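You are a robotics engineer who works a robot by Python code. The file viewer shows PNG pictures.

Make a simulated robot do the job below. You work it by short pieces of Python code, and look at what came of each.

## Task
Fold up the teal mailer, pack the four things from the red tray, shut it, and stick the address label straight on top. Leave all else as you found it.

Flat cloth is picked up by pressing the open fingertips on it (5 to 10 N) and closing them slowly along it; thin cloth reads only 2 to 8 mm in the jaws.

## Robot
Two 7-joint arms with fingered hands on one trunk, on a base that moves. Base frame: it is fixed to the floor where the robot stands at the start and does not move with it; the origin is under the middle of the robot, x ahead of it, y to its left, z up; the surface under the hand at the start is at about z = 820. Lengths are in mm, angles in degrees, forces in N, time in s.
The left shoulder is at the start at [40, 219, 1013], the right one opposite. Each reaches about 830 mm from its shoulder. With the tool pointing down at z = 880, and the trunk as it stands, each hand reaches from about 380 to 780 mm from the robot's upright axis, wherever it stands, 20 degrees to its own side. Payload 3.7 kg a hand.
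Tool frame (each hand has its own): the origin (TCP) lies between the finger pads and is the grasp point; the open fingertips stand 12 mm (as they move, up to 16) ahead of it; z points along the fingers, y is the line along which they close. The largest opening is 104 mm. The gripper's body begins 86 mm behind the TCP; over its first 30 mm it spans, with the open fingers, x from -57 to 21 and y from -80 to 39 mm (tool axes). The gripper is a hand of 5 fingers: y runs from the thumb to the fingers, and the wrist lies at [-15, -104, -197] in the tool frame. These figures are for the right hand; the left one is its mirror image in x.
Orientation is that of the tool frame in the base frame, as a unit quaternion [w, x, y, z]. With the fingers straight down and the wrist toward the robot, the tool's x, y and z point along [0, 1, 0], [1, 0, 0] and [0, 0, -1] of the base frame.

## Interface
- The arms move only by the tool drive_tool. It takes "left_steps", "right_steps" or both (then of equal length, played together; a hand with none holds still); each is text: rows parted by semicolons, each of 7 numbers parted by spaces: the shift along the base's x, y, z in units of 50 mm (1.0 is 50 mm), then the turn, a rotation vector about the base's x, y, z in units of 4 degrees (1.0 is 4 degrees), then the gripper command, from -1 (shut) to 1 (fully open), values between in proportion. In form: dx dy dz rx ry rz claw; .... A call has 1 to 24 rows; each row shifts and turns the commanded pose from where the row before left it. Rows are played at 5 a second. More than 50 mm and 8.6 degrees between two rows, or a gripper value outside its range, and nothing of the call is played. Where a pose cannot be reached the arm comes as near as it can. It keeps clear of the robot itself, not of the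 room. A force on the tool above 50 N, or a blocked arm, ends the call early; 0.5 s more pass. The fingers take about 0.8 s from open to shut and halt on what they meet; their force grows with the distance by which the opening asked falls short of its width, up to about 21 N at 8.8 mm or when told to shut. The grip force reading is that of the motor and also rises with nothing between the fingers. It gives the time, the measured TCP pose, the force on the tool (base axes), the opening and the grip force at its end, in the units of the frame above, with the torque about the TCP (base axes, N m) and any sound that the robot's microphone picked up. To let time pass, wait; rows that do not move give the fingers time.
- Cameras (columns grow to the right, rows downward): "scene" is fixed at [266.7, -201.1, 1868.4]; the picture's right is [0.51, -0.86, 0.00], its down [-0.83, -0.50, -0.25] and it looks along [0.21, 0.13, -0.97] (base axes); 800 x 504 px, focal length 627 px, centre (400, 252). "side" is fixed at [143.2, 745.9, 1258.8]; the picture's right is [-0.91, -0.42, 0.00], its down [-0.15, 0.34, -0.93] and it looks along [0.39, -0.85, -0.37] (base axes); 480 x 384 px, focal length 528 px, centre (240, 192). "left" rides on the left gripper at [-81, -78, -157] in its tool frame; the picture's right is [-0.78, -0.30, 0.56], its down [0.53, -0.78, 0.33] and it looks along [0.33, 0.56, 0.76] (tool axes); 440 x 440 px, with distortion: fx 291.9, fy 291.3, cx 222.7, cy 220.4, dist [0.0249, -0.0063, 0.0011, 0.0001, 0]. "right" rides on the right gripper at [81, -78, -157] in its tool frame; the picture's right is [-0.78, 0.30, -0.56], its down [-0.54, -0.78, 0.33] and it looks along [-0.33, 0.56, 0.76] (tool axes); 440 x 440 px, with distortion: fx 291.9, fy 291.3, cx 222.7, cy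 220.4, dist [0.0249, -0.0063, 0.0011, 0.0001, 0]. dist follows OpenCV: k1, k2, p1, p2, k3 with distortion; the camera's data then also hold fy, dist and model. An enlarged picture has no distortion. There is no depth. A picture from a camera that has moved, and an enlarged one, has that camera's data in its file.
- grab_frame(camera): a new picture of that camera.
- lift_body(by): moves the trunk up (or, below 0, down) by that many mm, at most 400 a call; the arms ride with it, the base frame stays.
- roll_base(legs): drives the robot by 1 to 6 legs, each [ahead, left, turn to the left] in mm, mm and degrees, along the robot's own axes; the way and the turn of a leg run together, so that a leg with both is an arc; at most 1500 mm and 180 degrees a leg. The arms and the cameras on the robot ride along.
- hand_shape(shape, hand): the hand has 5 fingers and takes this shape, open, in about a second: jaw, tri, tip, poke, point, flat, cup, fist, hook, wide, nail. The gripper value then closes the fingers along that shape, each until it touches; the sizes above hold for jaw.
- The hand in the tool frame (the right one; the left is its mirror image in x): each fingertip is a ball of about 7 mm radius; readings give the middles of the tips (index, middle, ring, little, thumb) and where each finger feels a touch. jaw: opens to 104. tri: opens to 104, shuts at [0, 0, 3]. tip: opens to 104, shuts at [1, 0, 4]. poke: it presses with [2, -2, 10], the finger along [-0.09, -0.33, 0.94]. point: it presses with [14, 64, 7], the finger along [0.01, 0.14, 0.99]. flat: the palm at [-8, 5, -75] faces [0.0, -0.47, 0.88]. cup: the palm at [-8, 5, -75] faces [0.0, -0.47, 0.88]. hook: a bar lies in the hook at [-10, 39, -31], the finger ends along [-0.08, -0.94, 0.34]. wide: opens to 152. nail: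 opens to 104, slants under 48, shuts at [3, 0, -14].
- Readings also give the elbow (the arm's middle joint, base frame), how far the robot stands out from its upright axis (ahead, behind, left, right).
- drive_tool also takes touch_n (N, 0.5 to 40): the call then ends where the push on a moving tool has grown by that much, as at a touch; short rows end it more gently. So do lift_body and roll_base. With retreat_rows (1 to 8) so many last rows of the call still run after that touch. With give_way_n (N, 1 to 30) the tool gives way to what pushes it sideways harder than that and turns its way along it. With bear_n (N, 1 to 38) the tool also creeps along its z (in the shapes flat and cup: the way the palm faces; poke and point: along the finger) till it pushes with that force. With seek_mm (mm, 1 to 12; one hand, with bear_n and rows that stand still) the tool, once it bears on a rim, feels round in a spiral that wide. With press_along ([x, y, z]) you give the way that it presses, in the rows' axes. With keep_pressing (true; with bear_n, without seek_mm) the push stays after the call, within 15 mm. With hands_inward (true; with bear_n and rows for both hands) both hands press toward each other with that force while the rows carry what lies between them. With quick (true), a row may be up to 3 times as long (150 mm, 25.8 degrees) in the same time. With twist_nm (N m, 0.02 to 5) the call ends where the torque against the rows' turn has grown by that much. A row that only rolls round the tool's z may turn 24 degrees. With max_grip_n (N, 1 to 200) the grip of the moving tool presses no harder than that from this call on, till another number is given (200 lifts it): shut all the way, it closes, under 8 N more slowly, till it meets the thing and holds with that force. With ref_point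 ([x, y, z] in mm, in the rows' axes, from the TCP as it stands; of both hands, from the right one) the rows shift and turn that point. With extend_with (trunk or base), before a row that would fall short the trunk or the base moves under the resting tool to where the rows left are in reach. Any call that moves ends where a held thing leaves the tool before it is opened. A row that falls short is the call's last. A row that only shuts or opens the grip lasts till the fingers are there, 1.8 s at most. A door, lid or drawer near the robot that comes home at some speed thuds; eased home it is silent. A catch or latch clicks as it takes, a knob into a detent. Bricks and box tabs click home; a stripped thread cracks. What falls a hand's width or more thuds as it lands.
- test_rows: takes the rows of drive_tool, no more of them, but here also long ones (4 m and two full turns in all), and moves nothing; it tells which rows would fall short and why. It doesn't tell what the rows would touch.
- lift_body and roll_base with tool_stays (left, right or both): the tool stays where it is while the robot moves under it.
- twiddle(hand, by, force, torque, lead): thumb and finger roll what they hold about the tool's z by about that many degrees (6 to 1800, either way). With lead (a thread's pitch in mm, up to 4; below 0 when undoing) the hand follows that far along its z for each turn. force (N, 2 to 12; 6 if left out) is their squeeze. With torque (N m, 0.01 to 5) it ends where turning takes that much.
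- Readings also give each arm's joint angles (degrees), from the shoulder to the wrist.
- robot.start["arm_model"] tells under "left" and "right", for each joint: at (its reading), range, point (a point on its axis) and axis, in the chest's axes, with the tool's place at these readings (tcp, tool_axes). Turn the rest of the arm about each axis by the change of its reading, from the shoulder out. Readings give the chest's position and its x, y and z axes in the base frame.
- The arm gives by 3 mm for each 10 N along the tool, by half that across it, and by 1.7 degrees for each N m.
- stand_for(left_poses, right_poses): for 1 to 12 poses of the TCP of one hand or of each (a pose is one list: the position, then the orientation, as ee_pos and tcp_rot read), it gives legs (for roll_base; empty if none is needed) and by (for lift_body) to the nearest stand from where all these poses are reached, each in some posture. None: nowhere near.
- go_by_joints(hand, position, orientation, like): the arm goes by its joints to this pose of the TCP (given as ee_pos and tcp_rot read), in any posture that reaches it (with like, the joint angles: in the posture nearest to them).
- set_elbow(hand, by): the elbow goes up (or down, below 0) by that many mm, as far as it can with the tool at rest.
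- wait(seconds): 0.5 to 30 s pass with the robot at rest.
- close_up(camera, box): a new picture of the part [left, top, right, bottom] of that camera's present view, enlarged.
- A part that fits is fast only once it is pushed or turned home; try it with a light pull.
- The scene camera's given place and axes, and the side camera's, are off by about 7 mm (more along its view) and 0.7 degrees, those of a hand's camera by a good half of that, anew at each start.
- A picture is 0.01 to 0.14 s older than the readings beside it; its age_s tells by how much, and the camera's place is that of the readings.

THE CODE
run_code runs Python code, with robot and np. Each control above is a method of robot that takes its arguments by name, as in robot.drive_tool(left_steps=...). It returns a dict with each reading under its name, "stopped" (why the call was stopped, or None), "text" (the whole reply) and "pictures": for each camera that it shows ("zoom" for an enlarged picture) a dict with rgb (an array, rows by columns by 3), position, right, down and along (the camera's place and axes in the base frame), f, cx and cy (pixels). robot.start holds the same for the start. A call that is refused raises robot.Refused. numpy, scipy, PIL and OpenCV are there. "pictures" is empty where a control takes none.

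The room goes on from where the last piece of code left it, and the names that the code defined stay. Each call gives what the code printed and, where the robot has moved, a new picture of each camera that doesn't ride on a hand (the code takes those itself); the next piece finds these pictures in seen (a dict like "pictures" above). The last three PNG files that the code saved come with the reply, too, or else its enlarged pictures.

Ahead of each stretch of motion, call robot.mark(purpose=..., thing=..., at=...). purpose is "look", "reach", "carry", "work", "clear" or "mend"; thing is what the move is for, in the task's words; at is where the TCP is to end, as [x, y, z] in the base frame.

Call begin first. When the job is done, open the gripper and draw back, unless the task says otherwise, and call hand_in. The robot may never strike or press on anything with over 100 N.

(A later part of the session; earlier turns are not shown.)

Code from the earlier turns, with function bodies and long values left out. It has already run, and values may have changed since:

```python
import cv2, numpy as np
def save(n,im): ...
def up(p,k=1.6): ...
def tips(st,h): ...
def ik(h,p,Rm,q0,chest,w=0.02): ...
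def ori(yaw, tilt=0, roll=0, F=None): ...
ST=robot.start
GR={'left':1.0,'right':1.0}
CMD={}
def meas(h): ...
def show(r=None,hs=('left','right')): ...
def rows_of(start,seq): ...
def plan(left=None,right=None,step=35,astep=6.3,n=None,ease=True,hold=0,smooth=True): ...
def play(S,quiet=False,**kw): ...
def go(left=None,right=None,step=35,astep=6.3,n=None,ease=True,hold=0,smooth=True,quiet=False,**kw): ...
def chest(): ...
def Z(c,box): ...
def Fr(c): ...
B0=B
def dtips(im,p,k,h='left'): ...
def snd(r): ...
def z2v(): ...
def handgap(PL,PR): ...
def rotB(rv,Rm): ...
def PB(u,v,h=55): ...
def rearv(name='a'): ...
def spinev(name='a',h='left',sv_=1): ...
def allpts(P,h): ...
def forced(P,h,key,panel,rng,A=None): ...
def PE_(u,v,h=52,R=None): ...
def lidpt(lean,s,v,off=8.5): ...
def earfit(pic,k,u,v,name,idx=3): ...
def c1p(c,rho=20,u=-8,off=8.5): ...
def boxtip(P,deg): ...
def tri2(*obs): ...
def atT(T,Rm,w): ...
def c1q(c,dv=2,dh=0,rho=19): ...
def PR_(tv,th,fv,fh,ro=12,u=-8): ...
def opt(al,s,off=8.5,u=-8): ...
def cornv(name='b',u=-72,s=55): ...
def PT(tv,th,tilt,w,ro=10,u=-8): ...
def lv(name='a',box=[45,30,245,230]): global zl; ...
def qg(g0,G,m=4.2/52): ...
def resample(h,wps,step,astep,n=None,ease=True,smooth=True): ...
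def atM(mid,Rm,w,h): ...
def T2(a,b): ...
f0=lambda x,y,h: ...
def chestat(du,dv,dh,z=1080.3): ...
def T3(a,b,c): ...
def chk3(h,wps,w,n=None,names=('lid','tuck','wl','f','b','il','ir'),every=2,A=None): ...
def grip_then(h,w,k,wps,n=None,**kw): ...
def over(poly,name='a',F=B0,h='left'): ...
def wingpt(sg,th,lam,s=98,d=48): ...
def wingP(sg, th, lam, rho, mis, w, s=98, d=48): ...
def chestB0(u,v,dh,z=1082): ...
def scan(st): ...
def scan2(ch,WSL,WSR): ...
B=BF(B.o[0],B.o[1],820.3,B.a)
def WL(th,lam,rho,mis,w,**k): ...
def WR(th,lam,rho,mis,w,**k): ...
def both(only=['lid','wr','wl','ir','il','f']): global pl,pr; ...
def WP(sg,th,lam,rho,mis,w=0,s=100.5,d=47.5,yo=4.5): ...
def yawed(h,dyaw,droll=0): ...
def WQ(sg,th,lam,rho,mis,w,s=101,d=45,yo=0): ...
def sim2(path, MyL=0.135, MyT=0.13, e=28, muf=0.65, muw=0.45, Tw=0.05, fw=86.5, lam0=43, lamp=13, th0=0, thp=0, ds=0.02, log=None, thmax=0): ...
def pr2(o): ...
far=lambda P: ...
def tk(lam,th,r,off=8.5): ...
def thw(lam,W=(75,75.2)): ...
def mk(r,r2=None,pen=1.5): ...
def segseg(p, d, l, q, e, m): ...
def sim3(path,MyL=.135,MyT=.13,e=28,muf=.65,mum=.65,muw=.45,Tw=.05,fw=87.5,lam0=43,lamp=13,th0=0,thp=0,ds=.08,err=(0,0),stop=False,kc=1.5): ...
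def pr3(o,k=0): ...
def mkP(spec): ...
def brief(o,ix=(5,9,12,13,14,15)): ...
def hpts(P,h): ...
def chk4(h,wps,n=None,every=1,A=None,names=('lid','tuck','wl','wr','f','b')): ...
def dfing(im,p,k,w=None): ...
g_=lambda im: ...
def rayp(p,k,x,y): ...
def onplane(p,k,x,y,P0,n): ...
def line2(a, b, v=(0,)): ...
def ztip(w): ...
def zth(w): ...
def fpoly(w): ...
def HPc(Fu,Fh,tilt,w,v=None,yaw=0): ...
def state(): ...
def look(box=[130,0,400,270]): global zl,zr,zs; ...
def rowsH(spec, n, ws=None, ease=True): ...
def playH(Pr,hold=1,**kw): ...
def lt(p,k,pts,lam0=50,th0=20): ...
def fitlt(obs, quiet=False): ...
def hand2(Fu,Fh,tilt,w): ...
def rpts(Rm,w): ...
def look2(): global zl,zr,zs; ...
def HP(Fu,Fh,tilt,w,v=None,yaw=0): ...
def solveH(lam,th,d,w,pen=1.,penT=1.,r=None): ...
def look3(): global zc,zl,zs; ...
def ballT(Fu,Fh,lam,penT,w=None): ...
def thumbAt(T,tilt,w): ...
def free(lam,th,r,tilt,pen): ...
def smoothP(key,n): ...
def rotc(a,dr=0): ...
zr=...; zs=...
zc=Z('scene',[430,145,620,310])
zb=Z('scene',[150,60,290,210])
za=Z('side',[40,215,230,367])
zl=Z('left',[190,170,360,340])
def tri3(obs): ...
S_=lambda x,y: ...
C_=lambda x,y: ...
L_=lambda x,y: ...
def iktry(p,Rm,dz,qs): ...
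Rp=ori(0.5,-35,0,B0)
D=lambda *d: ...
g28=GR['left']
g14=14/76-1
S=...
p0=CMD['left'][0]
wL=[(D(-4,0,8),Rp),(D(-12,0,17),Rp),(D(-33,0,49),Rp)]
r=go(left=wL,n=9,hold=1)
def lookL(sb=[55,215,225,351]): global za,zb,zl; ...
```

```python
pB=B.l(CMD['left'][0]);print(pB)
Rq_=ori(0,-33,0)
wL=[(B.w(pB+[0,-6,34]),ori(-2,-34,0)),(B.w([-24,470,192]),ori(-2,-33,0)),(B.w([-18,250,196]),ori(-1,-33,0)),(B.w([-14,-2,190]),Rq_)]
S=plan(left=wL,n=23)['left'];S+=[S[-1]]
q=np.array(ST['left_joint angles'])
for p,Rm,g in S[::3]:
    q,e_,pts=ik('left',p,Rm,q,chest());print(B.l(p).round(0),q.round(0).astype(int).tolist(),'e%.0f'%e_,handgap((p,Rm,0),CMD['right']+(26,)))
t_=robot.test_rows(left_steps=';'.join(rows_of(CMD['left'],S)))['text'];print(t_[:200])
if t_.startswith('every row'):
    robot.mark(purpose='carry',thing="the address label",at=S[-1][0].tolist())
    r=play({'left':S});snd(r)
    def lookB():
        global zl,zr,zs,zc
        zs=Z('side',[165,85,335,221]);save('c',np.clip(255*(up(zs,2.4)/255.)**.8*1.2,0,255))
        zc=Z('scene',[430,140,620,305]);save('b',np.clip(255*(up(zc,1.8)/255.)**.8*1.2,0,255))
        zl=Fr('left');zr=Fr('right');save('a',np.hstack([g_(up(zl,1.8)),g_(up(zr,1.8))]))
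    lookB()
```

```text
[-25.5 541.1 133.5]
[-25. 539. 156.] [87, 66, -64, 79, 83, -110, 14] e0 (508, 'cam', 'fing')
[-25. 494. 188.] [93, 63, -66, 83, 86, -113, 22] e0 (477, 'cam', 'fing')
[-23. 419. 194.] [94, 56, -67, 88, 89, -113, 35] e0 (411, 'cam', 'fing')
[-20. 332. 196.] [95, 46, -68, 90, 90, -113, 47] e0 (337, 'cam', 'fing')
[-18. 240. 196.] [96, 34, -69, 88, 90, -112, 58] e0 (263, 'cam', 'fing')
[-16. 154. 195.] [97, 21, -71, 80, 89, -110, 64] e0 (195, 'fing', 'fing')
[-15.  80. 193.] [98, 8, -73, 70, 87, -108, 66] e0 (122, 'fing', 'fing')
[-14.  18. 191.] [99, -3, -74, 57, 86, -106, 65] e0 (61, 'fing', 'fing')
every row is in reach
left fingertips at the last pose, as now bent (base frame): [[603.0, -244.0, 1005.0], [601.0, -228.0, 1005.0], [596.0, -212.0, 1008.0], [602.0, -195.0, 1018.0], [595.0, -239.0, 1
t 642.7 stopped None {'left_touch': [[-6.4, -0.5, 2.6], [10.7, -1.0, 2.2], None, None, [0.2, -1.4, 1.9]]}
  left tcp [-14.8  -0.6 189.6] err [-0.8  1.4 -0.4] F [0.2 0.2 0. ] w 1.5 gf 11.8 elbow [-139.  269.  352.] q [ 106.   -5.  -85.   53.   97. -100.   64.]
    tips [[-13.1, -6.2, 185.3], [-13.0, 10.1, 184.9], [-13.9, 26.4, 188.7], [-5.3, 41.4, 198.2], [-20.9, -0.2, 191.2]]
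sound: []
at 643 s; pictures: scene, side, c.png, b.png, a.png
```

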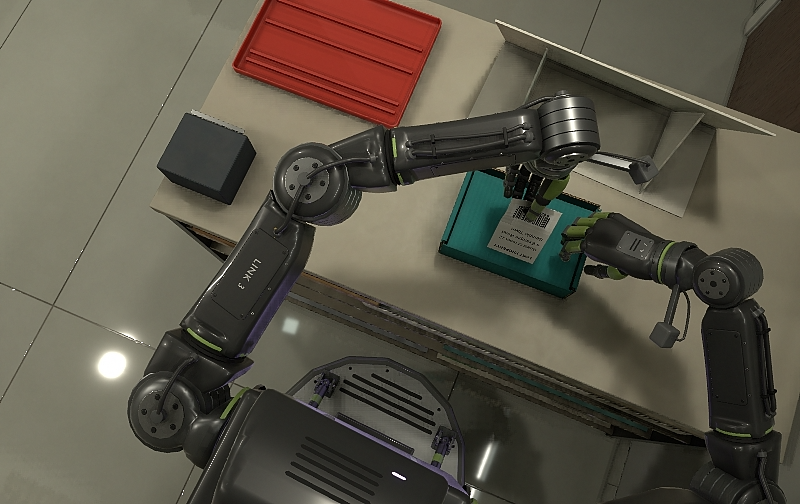

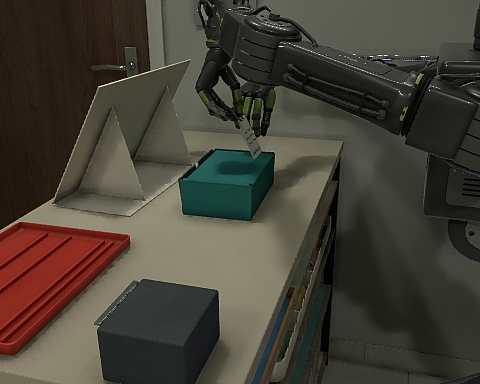

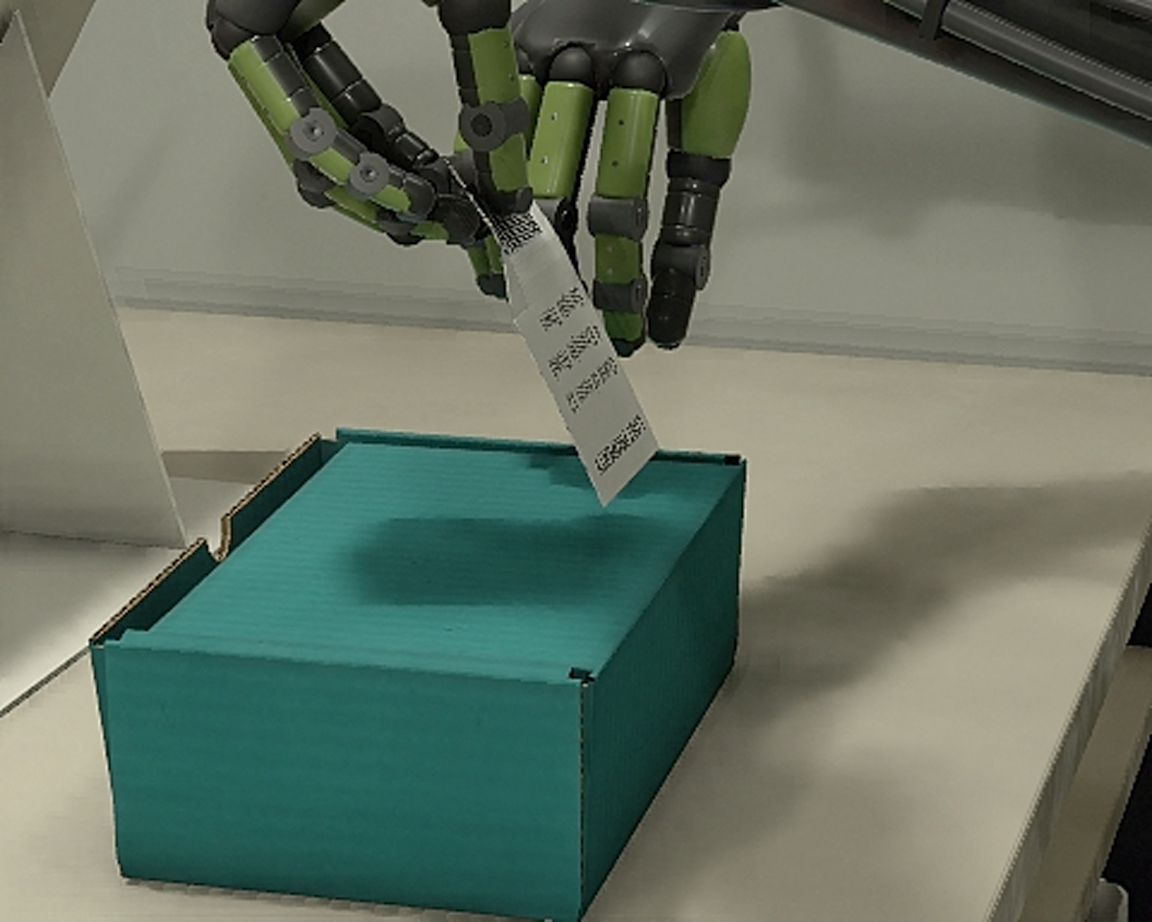

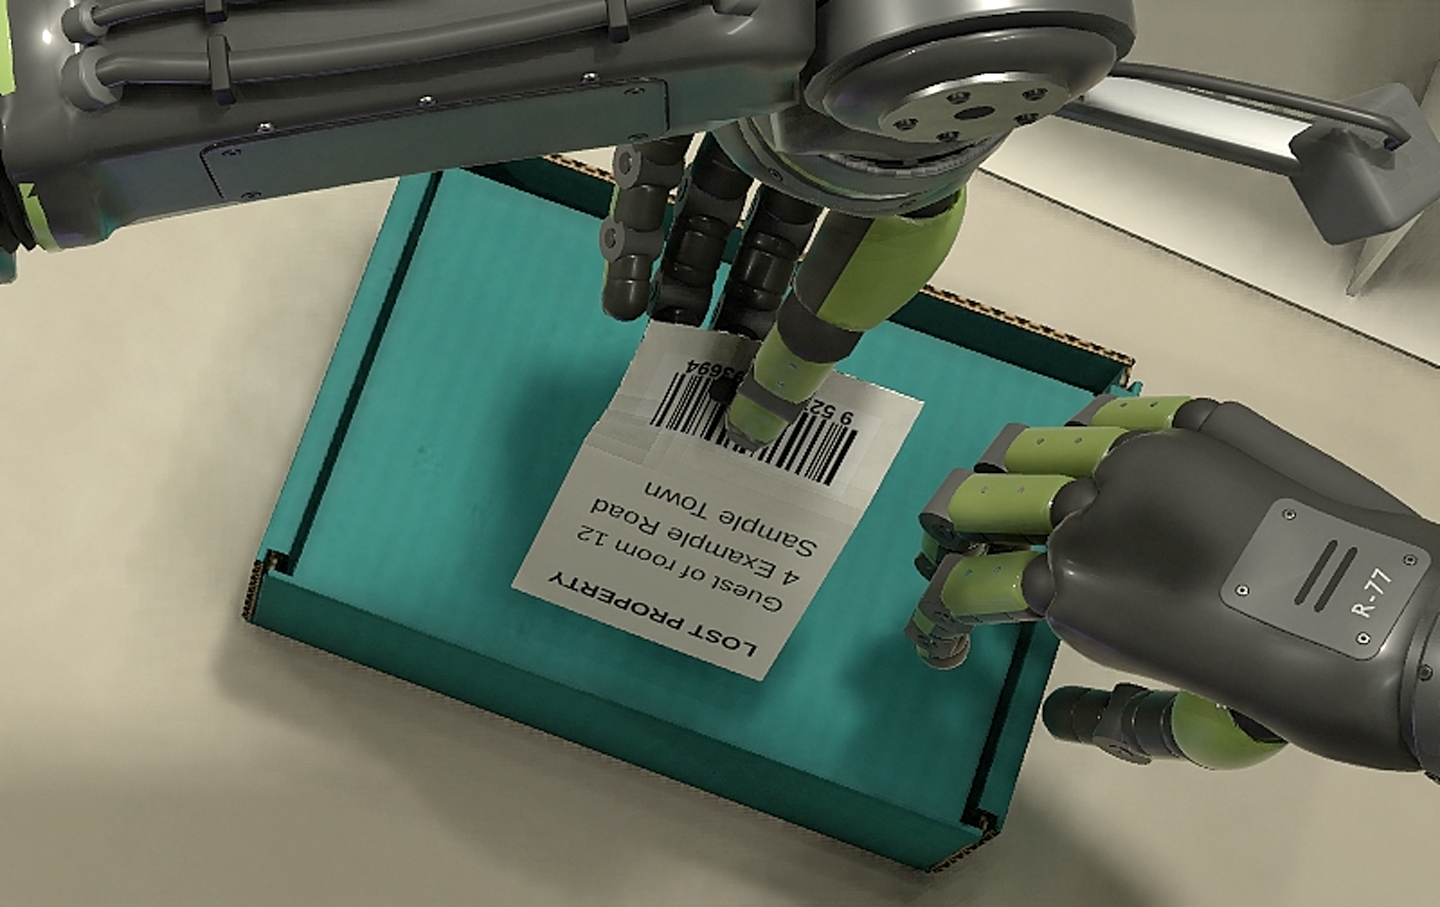

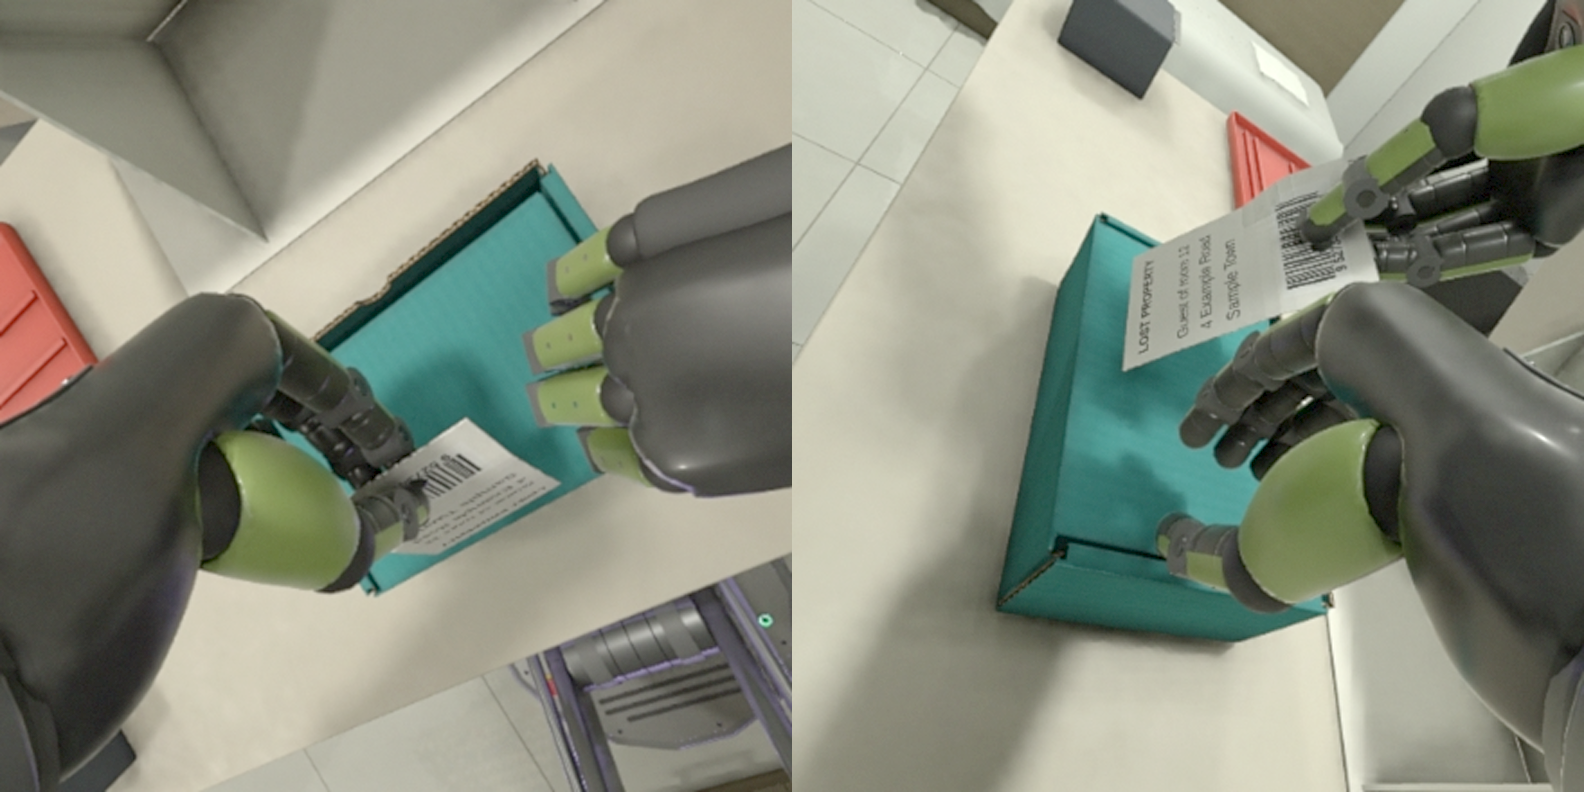

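```python
def triB(obs):
    X,e=tri3(obs);return B.l(B0.w(X)).round(1),e
S_=lambda x,y:(zs,2.4,x,y);C_=lambda x,y:(zc,1.8,x,y);R_=lambda x,y:(zr,1.8,x,y);L_=lambda x,y:(zl,1.8,x,y)
for nm,o in(('NL',[S_(605,507),C_(511,586)]),('NR',[S_(660,448),C_(762,682)]),('FL',[S_(452,165),C_(651,320)]),('FR',[L_(466,418),C_(924,402)]),('lid front right',[S_(352,443),L_(539,191)]),('lid rear right',[S_(727,463),C_(964,820)])): print(nm,triB(o))
zz=np.array([0,0,1.])
for nm,x,y in(('rear left',293,574),('rear right',964,820),('front left',443,170),('front mid',1090,394),('left edge',380,335),('right edge',1010,680)): print(nm,B.l(onplane(*C_(x,y),B.w([0,0,77]),zz)).round(1))
```

```text
NL (array([-63.5,  43.6, 105.8]), [0.7, 0.7])
NR (array([-63.7, -33.1, 101.7]), [0.6, 0.6])
FL (array([-13.7,  37.3, 207.9]), [2.0, 2.0])
FR (array([ -4. , -37.6, 197.7]), [0.3, 0.3])
lid front right (array([  64.8, -106. ,   73.1]), [1.5, 1.5])
lid rear right (array([ -73.2, -104.2,   75.4]), [0.9, 0.9])
rear left [-73.7 103.8  77. ]
rear right [ -74.5 -103.9   77. ]
front left [ 62.4 103.4  77. ]
front mid [  63.4 -101.7   77. ]
left edge [  5.6 104.   77. ]
right edge [ -29.6 -104.5   77. ]
at 643 s; pictures: none, as the robot has not moved
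```

```python
nrm=np.array([-0.875,0,0.485]);Rq2=rotB(2.6*nrm+[0,0,-0.2],CMD['left'][1]);pB=B.l(CMD['left'][0])
tg=B.w(pB+[1.6,-0.8,-20])
robot.mark(purpose='carry',thing="the address label",at=tg.tolist())
r=go(left=[(tg,Rq2)],n=5,hold=2);lookB()
```

```text
t 644.3 stopped None {'left_mean force': [0.33, -0.26, 0.44], 'left_touch': [[-6.5, -0.2, 3.4], [10.8, -1.6, 2.3], None, None, [-0.3, -1.3, 1.8]], 'right_mean force': [-0.16, 0.14, 0.03]}
  left tcp [-12.8  -2.9 171. ] err [-0.4 -0.1  1. ] F [ 0.7 -0.3  0. ] w 0.9 gf 12.0 elbow [-132.  278.  342.] q [104.  -3. -87.  57.  98. -96.  66.]
    tips [[-10.0, -8.9, 165.9], [-11.3, 7.7, 165.9], [-12.6, 24.1, 169.0], [-4.3, 39.7, 178.0], [-18.4, -3.9, 172.7]]
at 644 s; pictures: scene, side, c.png, b.png, a.png
```

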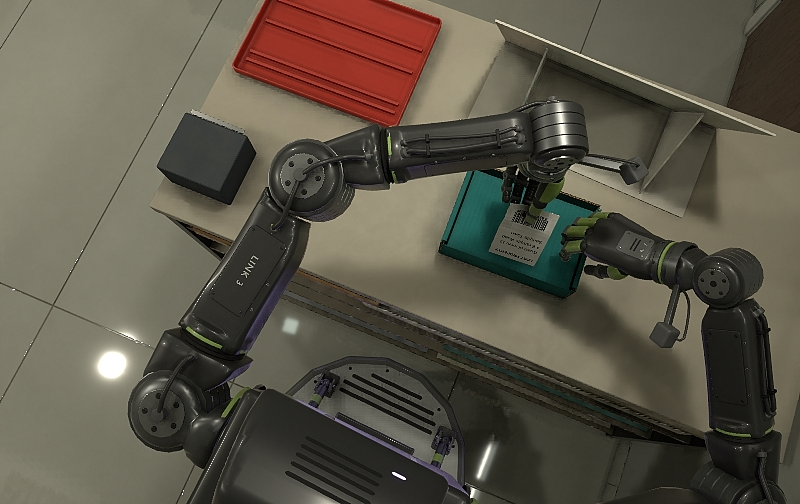

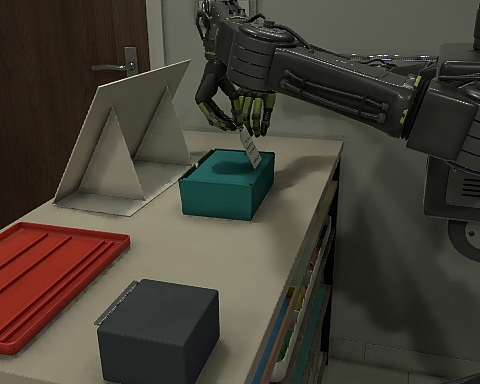

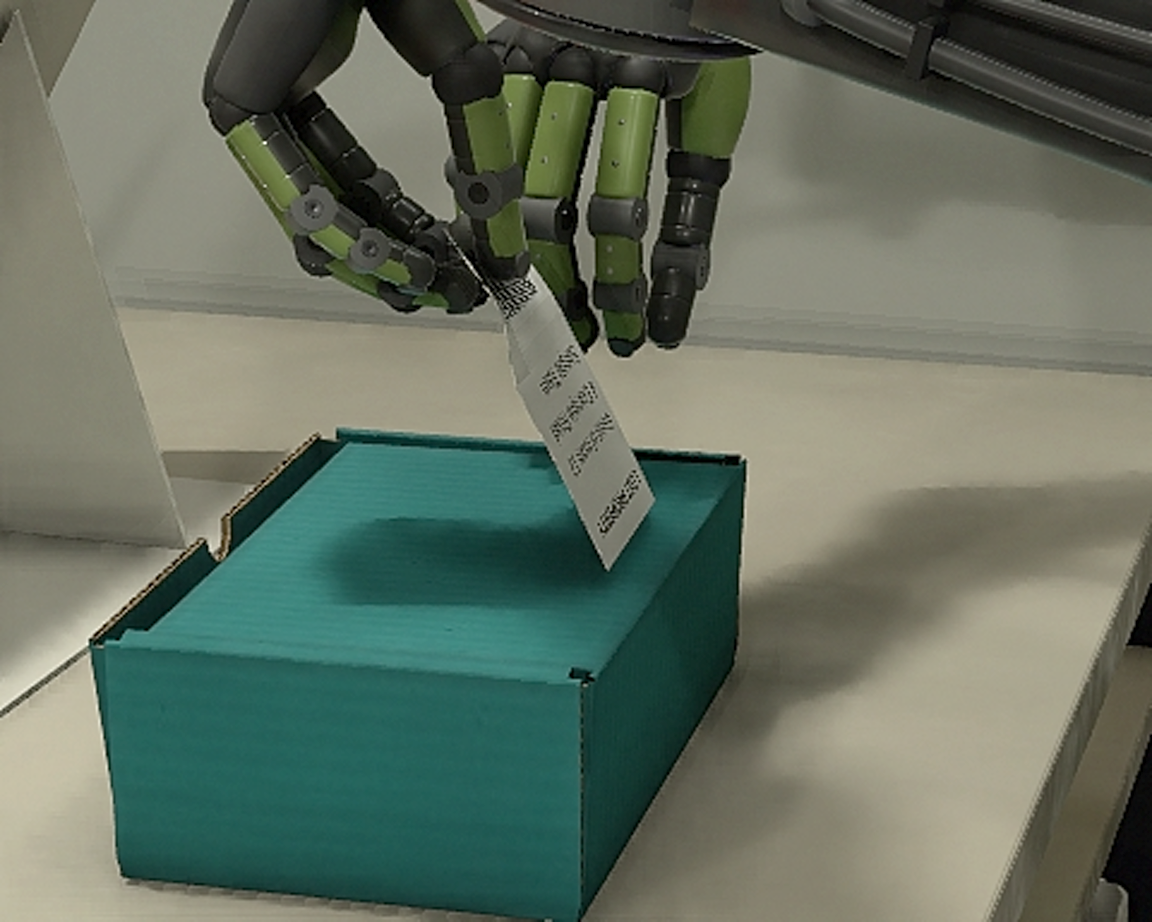

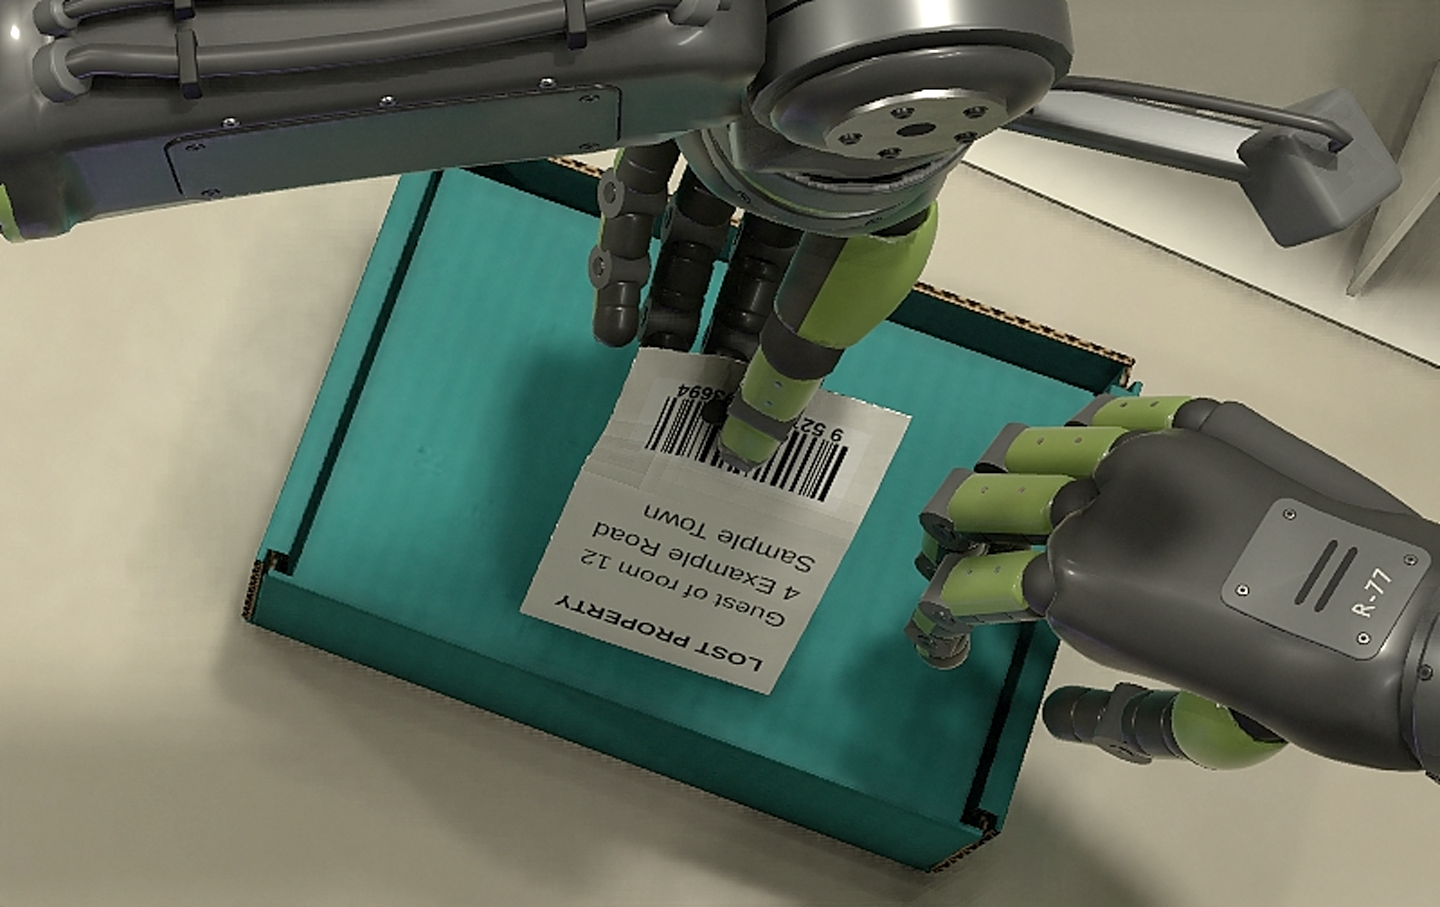

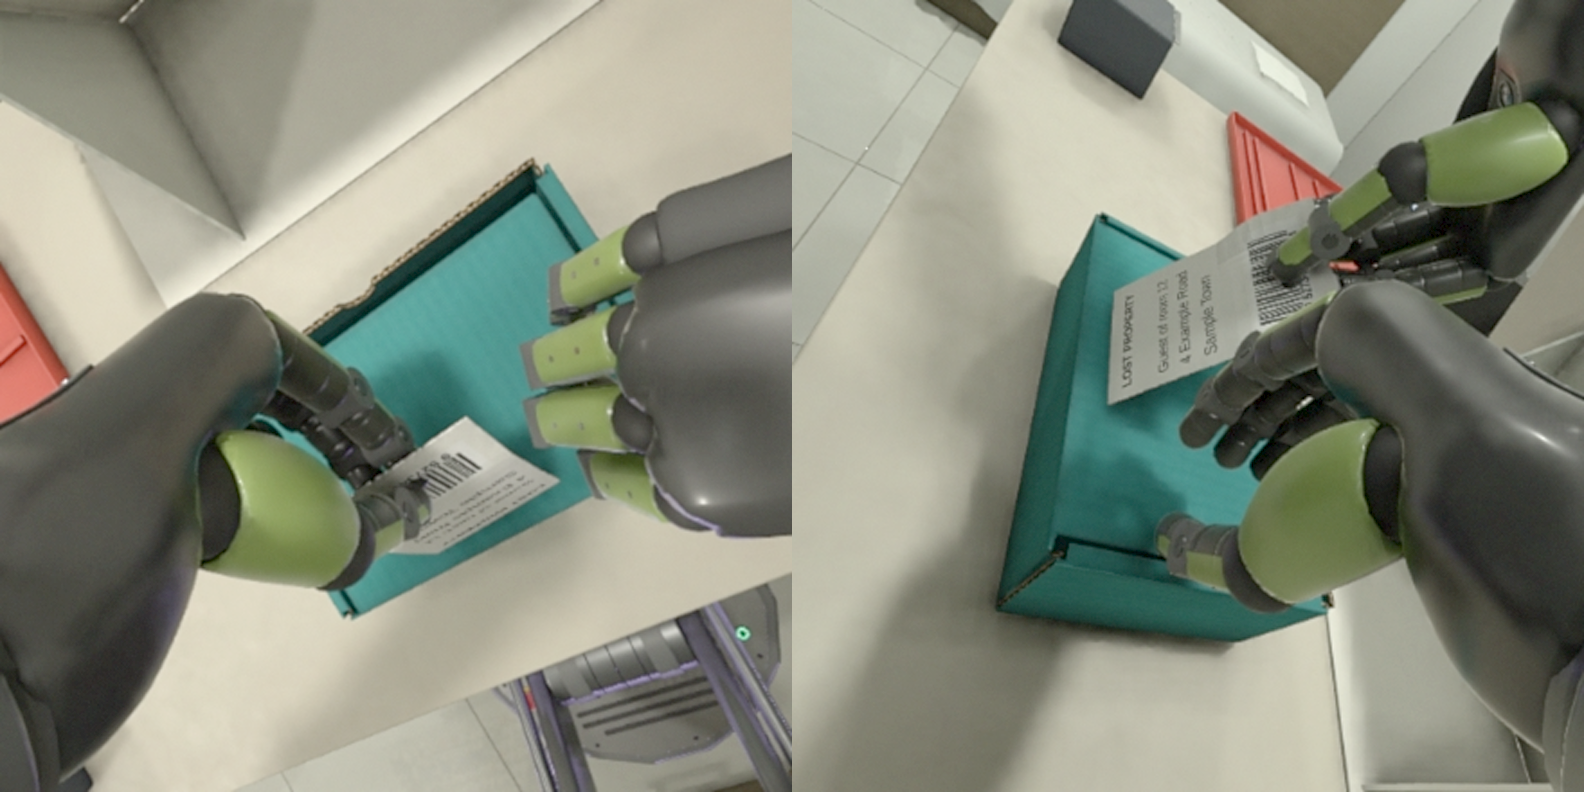

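```python
for nm,o in(('NL',[S_(608,571),C_(520,612)]),('NR',[S_(656,497),C_(768,695)]),('FL',[S_(448,230),C_(638,348)]),('FR',[L_(466,418),C_(912,415)]),('midL',[S_(518,385),C_(580,476)])): print(nm,triB(o))
```

```text
NL (array([-63.1,  37.4,  83.1]), [0.5, 0.5])
NR (array([-61.4, -38.3,  83.2]), [0.5, 0.5])
FL (array([-13.3,  37. , 187.6]), [0.8, 0.8])
FR (array([ -2.6, -38.4, 181.8]), [0.6, 0.6])
midL (array([-35.8,  37.6, 140.5]), [0.3, 0.3])
at 644 s; pictures: none, as the robot has not moved
```

```python
Rq3=rotB([0,0,-1.4],CMD['left'][1]);vL=B.l(CMD['left'][0])[1]-0.8
def TC(a,L): return B.w([-62.3+L*np.cos(np.radians(a))+2.0,vL,79+L*np.sin(np.radians(a))+1.5])
print(B.l(TC(60.2,96.2)),B.l(CMD['left'][0]))
wL=[(TC(60.2,96.2),Rq3),(TC(55,96),Rq3),(TC(45,95.8),Rq3),(TC(33,95.3),Rq3)]
S=[(CMD['left'][0]+[0,0,-2],Rq3,-1.),(TC(60.2,96.2)+[0,0,1.5],Rq3,-1.),(TC(59.5,95.8),Rq3,-1.)]+[(TC(a,L),Rq3,-1.) for a,L in((57,95.8),(53,95.8),(48,95.7),(43,95.6),(38,95.4),(34.5,95.2),(33,95.1),(33,95.1))]
robot.mark(purpose='carry',thing="the address label",at=S[-1][0].tolist())
r=play({'left':S});snd(r);lookB()
```

```text
[-12.5  -3.6 164. ] [-12.4  -2.8 170. ]
t 646.9 stopped None {'left_touch': [[-6.0, 0.5, 3.2], [11.4, -0.3, 2.1], None, None, [0.4, -0.6, 2.4]]}
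  left tcp [ 18.6  -3.6 131.3] err [-0.8  0.  -1. ] F [0.1 0.6 0.4] w 1.5 gf 11.9 elbow [-130.  263.  317.] q [100.  -6. -89.  48.  95. -92.  58.]
    tips [[21.3, -9.7, 126.2], [20.4, 6.9, 126.2], [19.5, 23.4, 129.2], [28.2, 38.8, 138.2], [12.8, -3.2, 134.4]]
sound: []
at 647 s; pictures: scene, side, c.png, b.png, a.png
```

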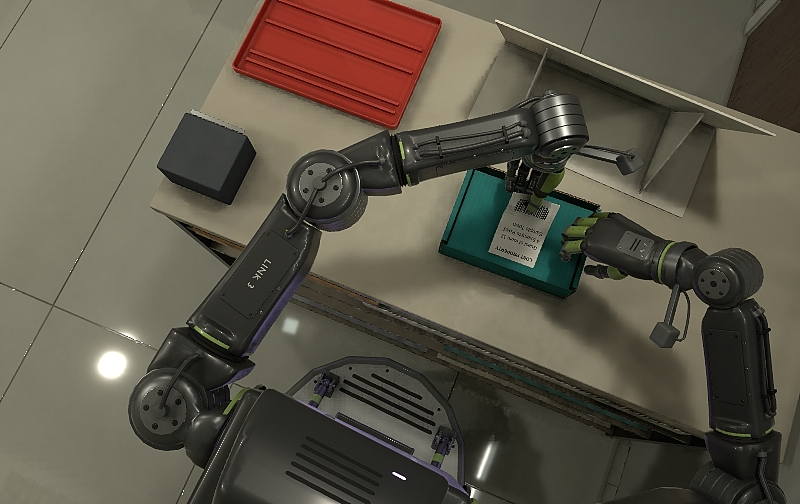

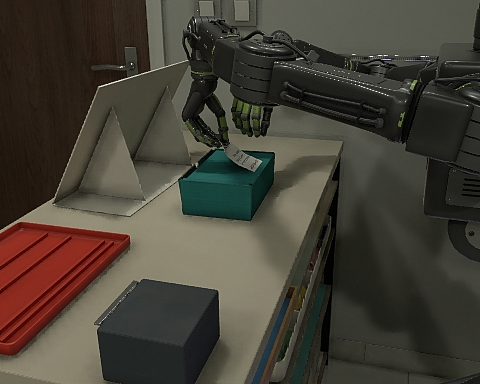

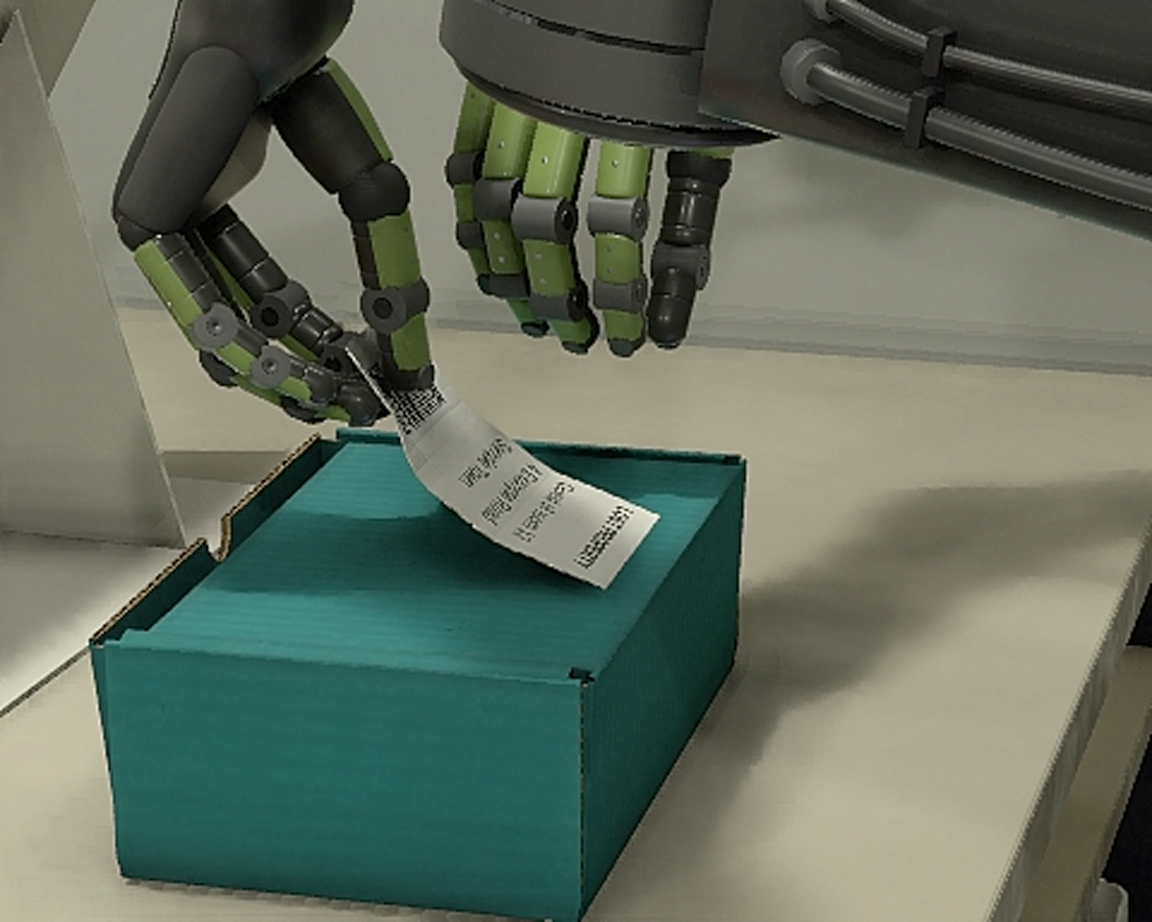

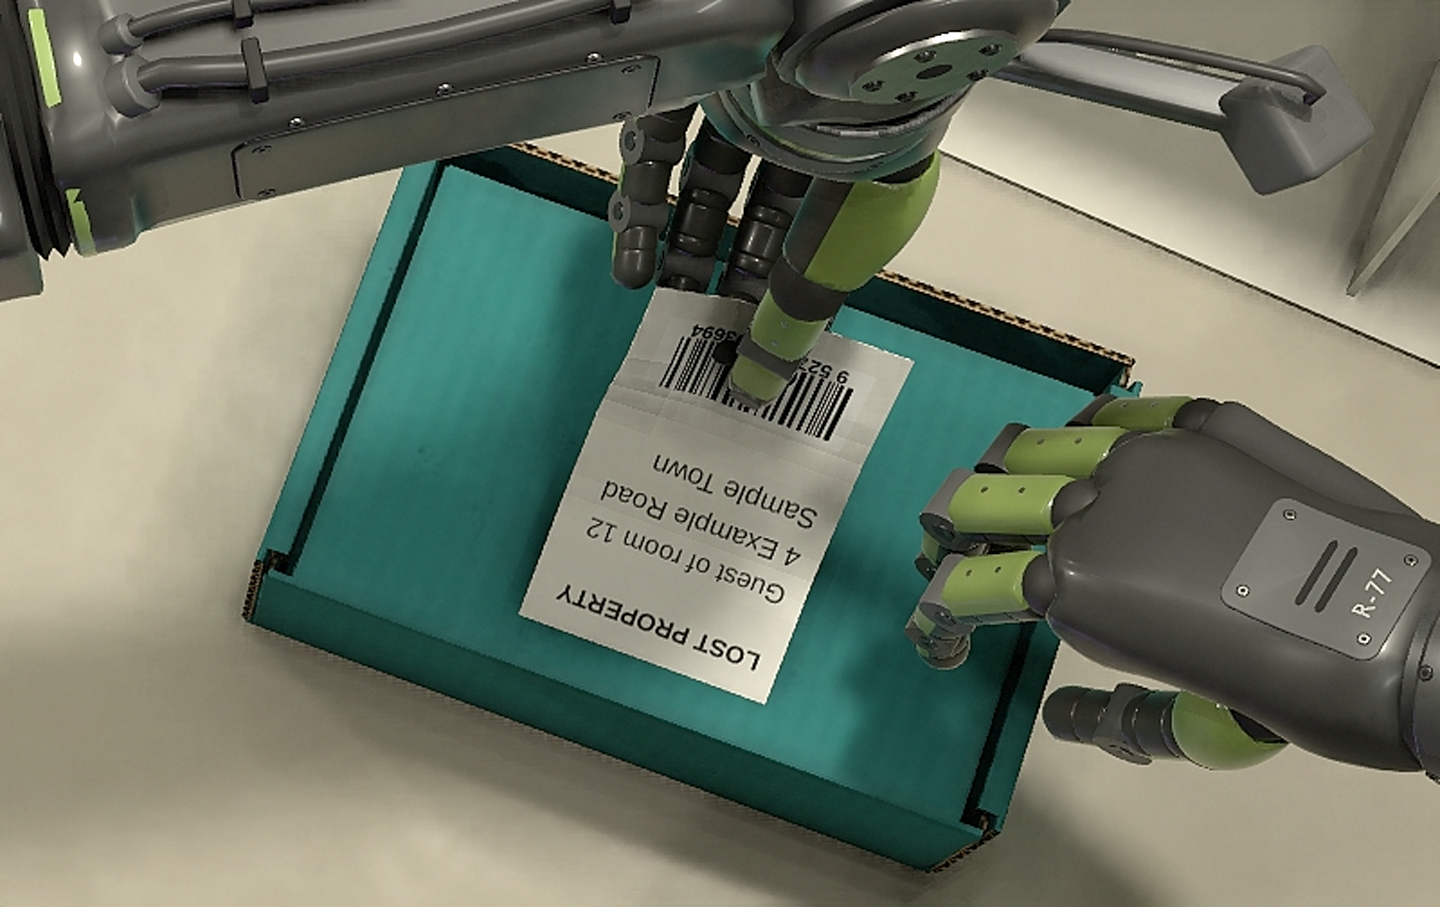

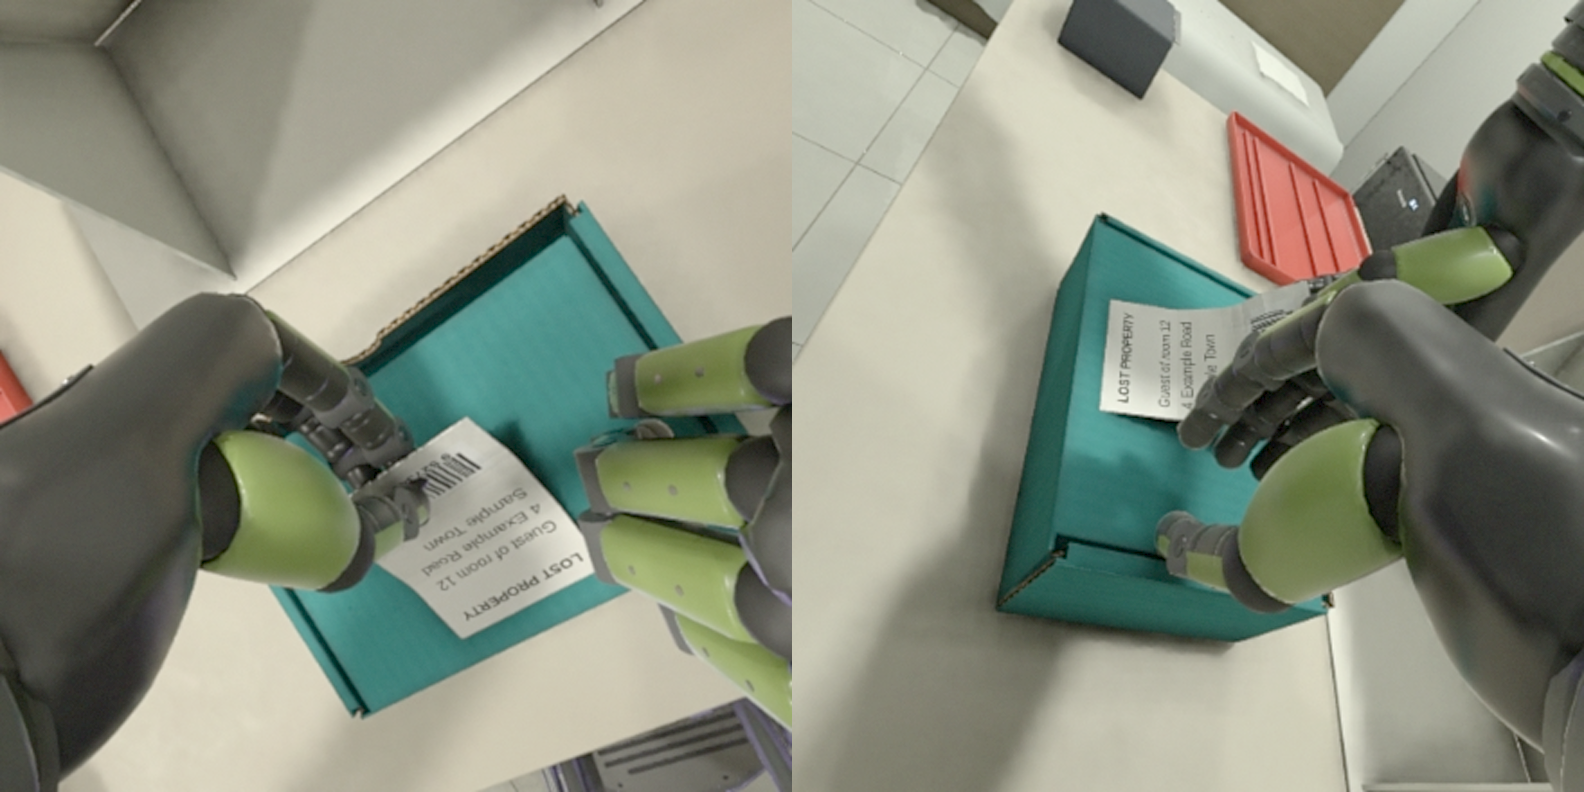

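```python
lookB(); show()
print(vL, B.a)
```

```text
t 646.9 stopped None {'left_touch': [[-6.0, 0.5, 3.2], [11.4, -0.3, 2.1], None, None, [0.4, -0.6, 2.4]]}
  left tcp [ 18.6  -3.6 131.3] err [-0.8  0.  -1. ] F [0.1 0.6 0.4] w 1.5 gf 11.9 elbow [-130.  263.  317.] q [100.  -6. -89.  48.  95. -92.  58.]
    tips [[21.3, -9.7, 126.2], [20.4, 6.9, 126.2], [19.5, 23.4, 129.2], [28.2, 38.8, 138.2], [12.8, -3.2, 134.4]]
  right tcp [-42.  -97.  129.3] err [ 0.  -2.  -0.7] F [-0.8 -0.3  0.2] w 26.6 gf 0.0 elbow [-303. -364.  202.] q [ 68.  55. -52.  96. 114. -76. -42.]
    tips [[-42.4, -75.6, 129.5], [-26.1, -79.0, 128.5], [-10.3, -83.7, 132.5], [5.5, -88.0, 143.4], [-47.1, -116.6, 122.4]]
-3.6000000000000085 9.813363760793708
at 647 s; pictures: c.png, b.png, a.png
```

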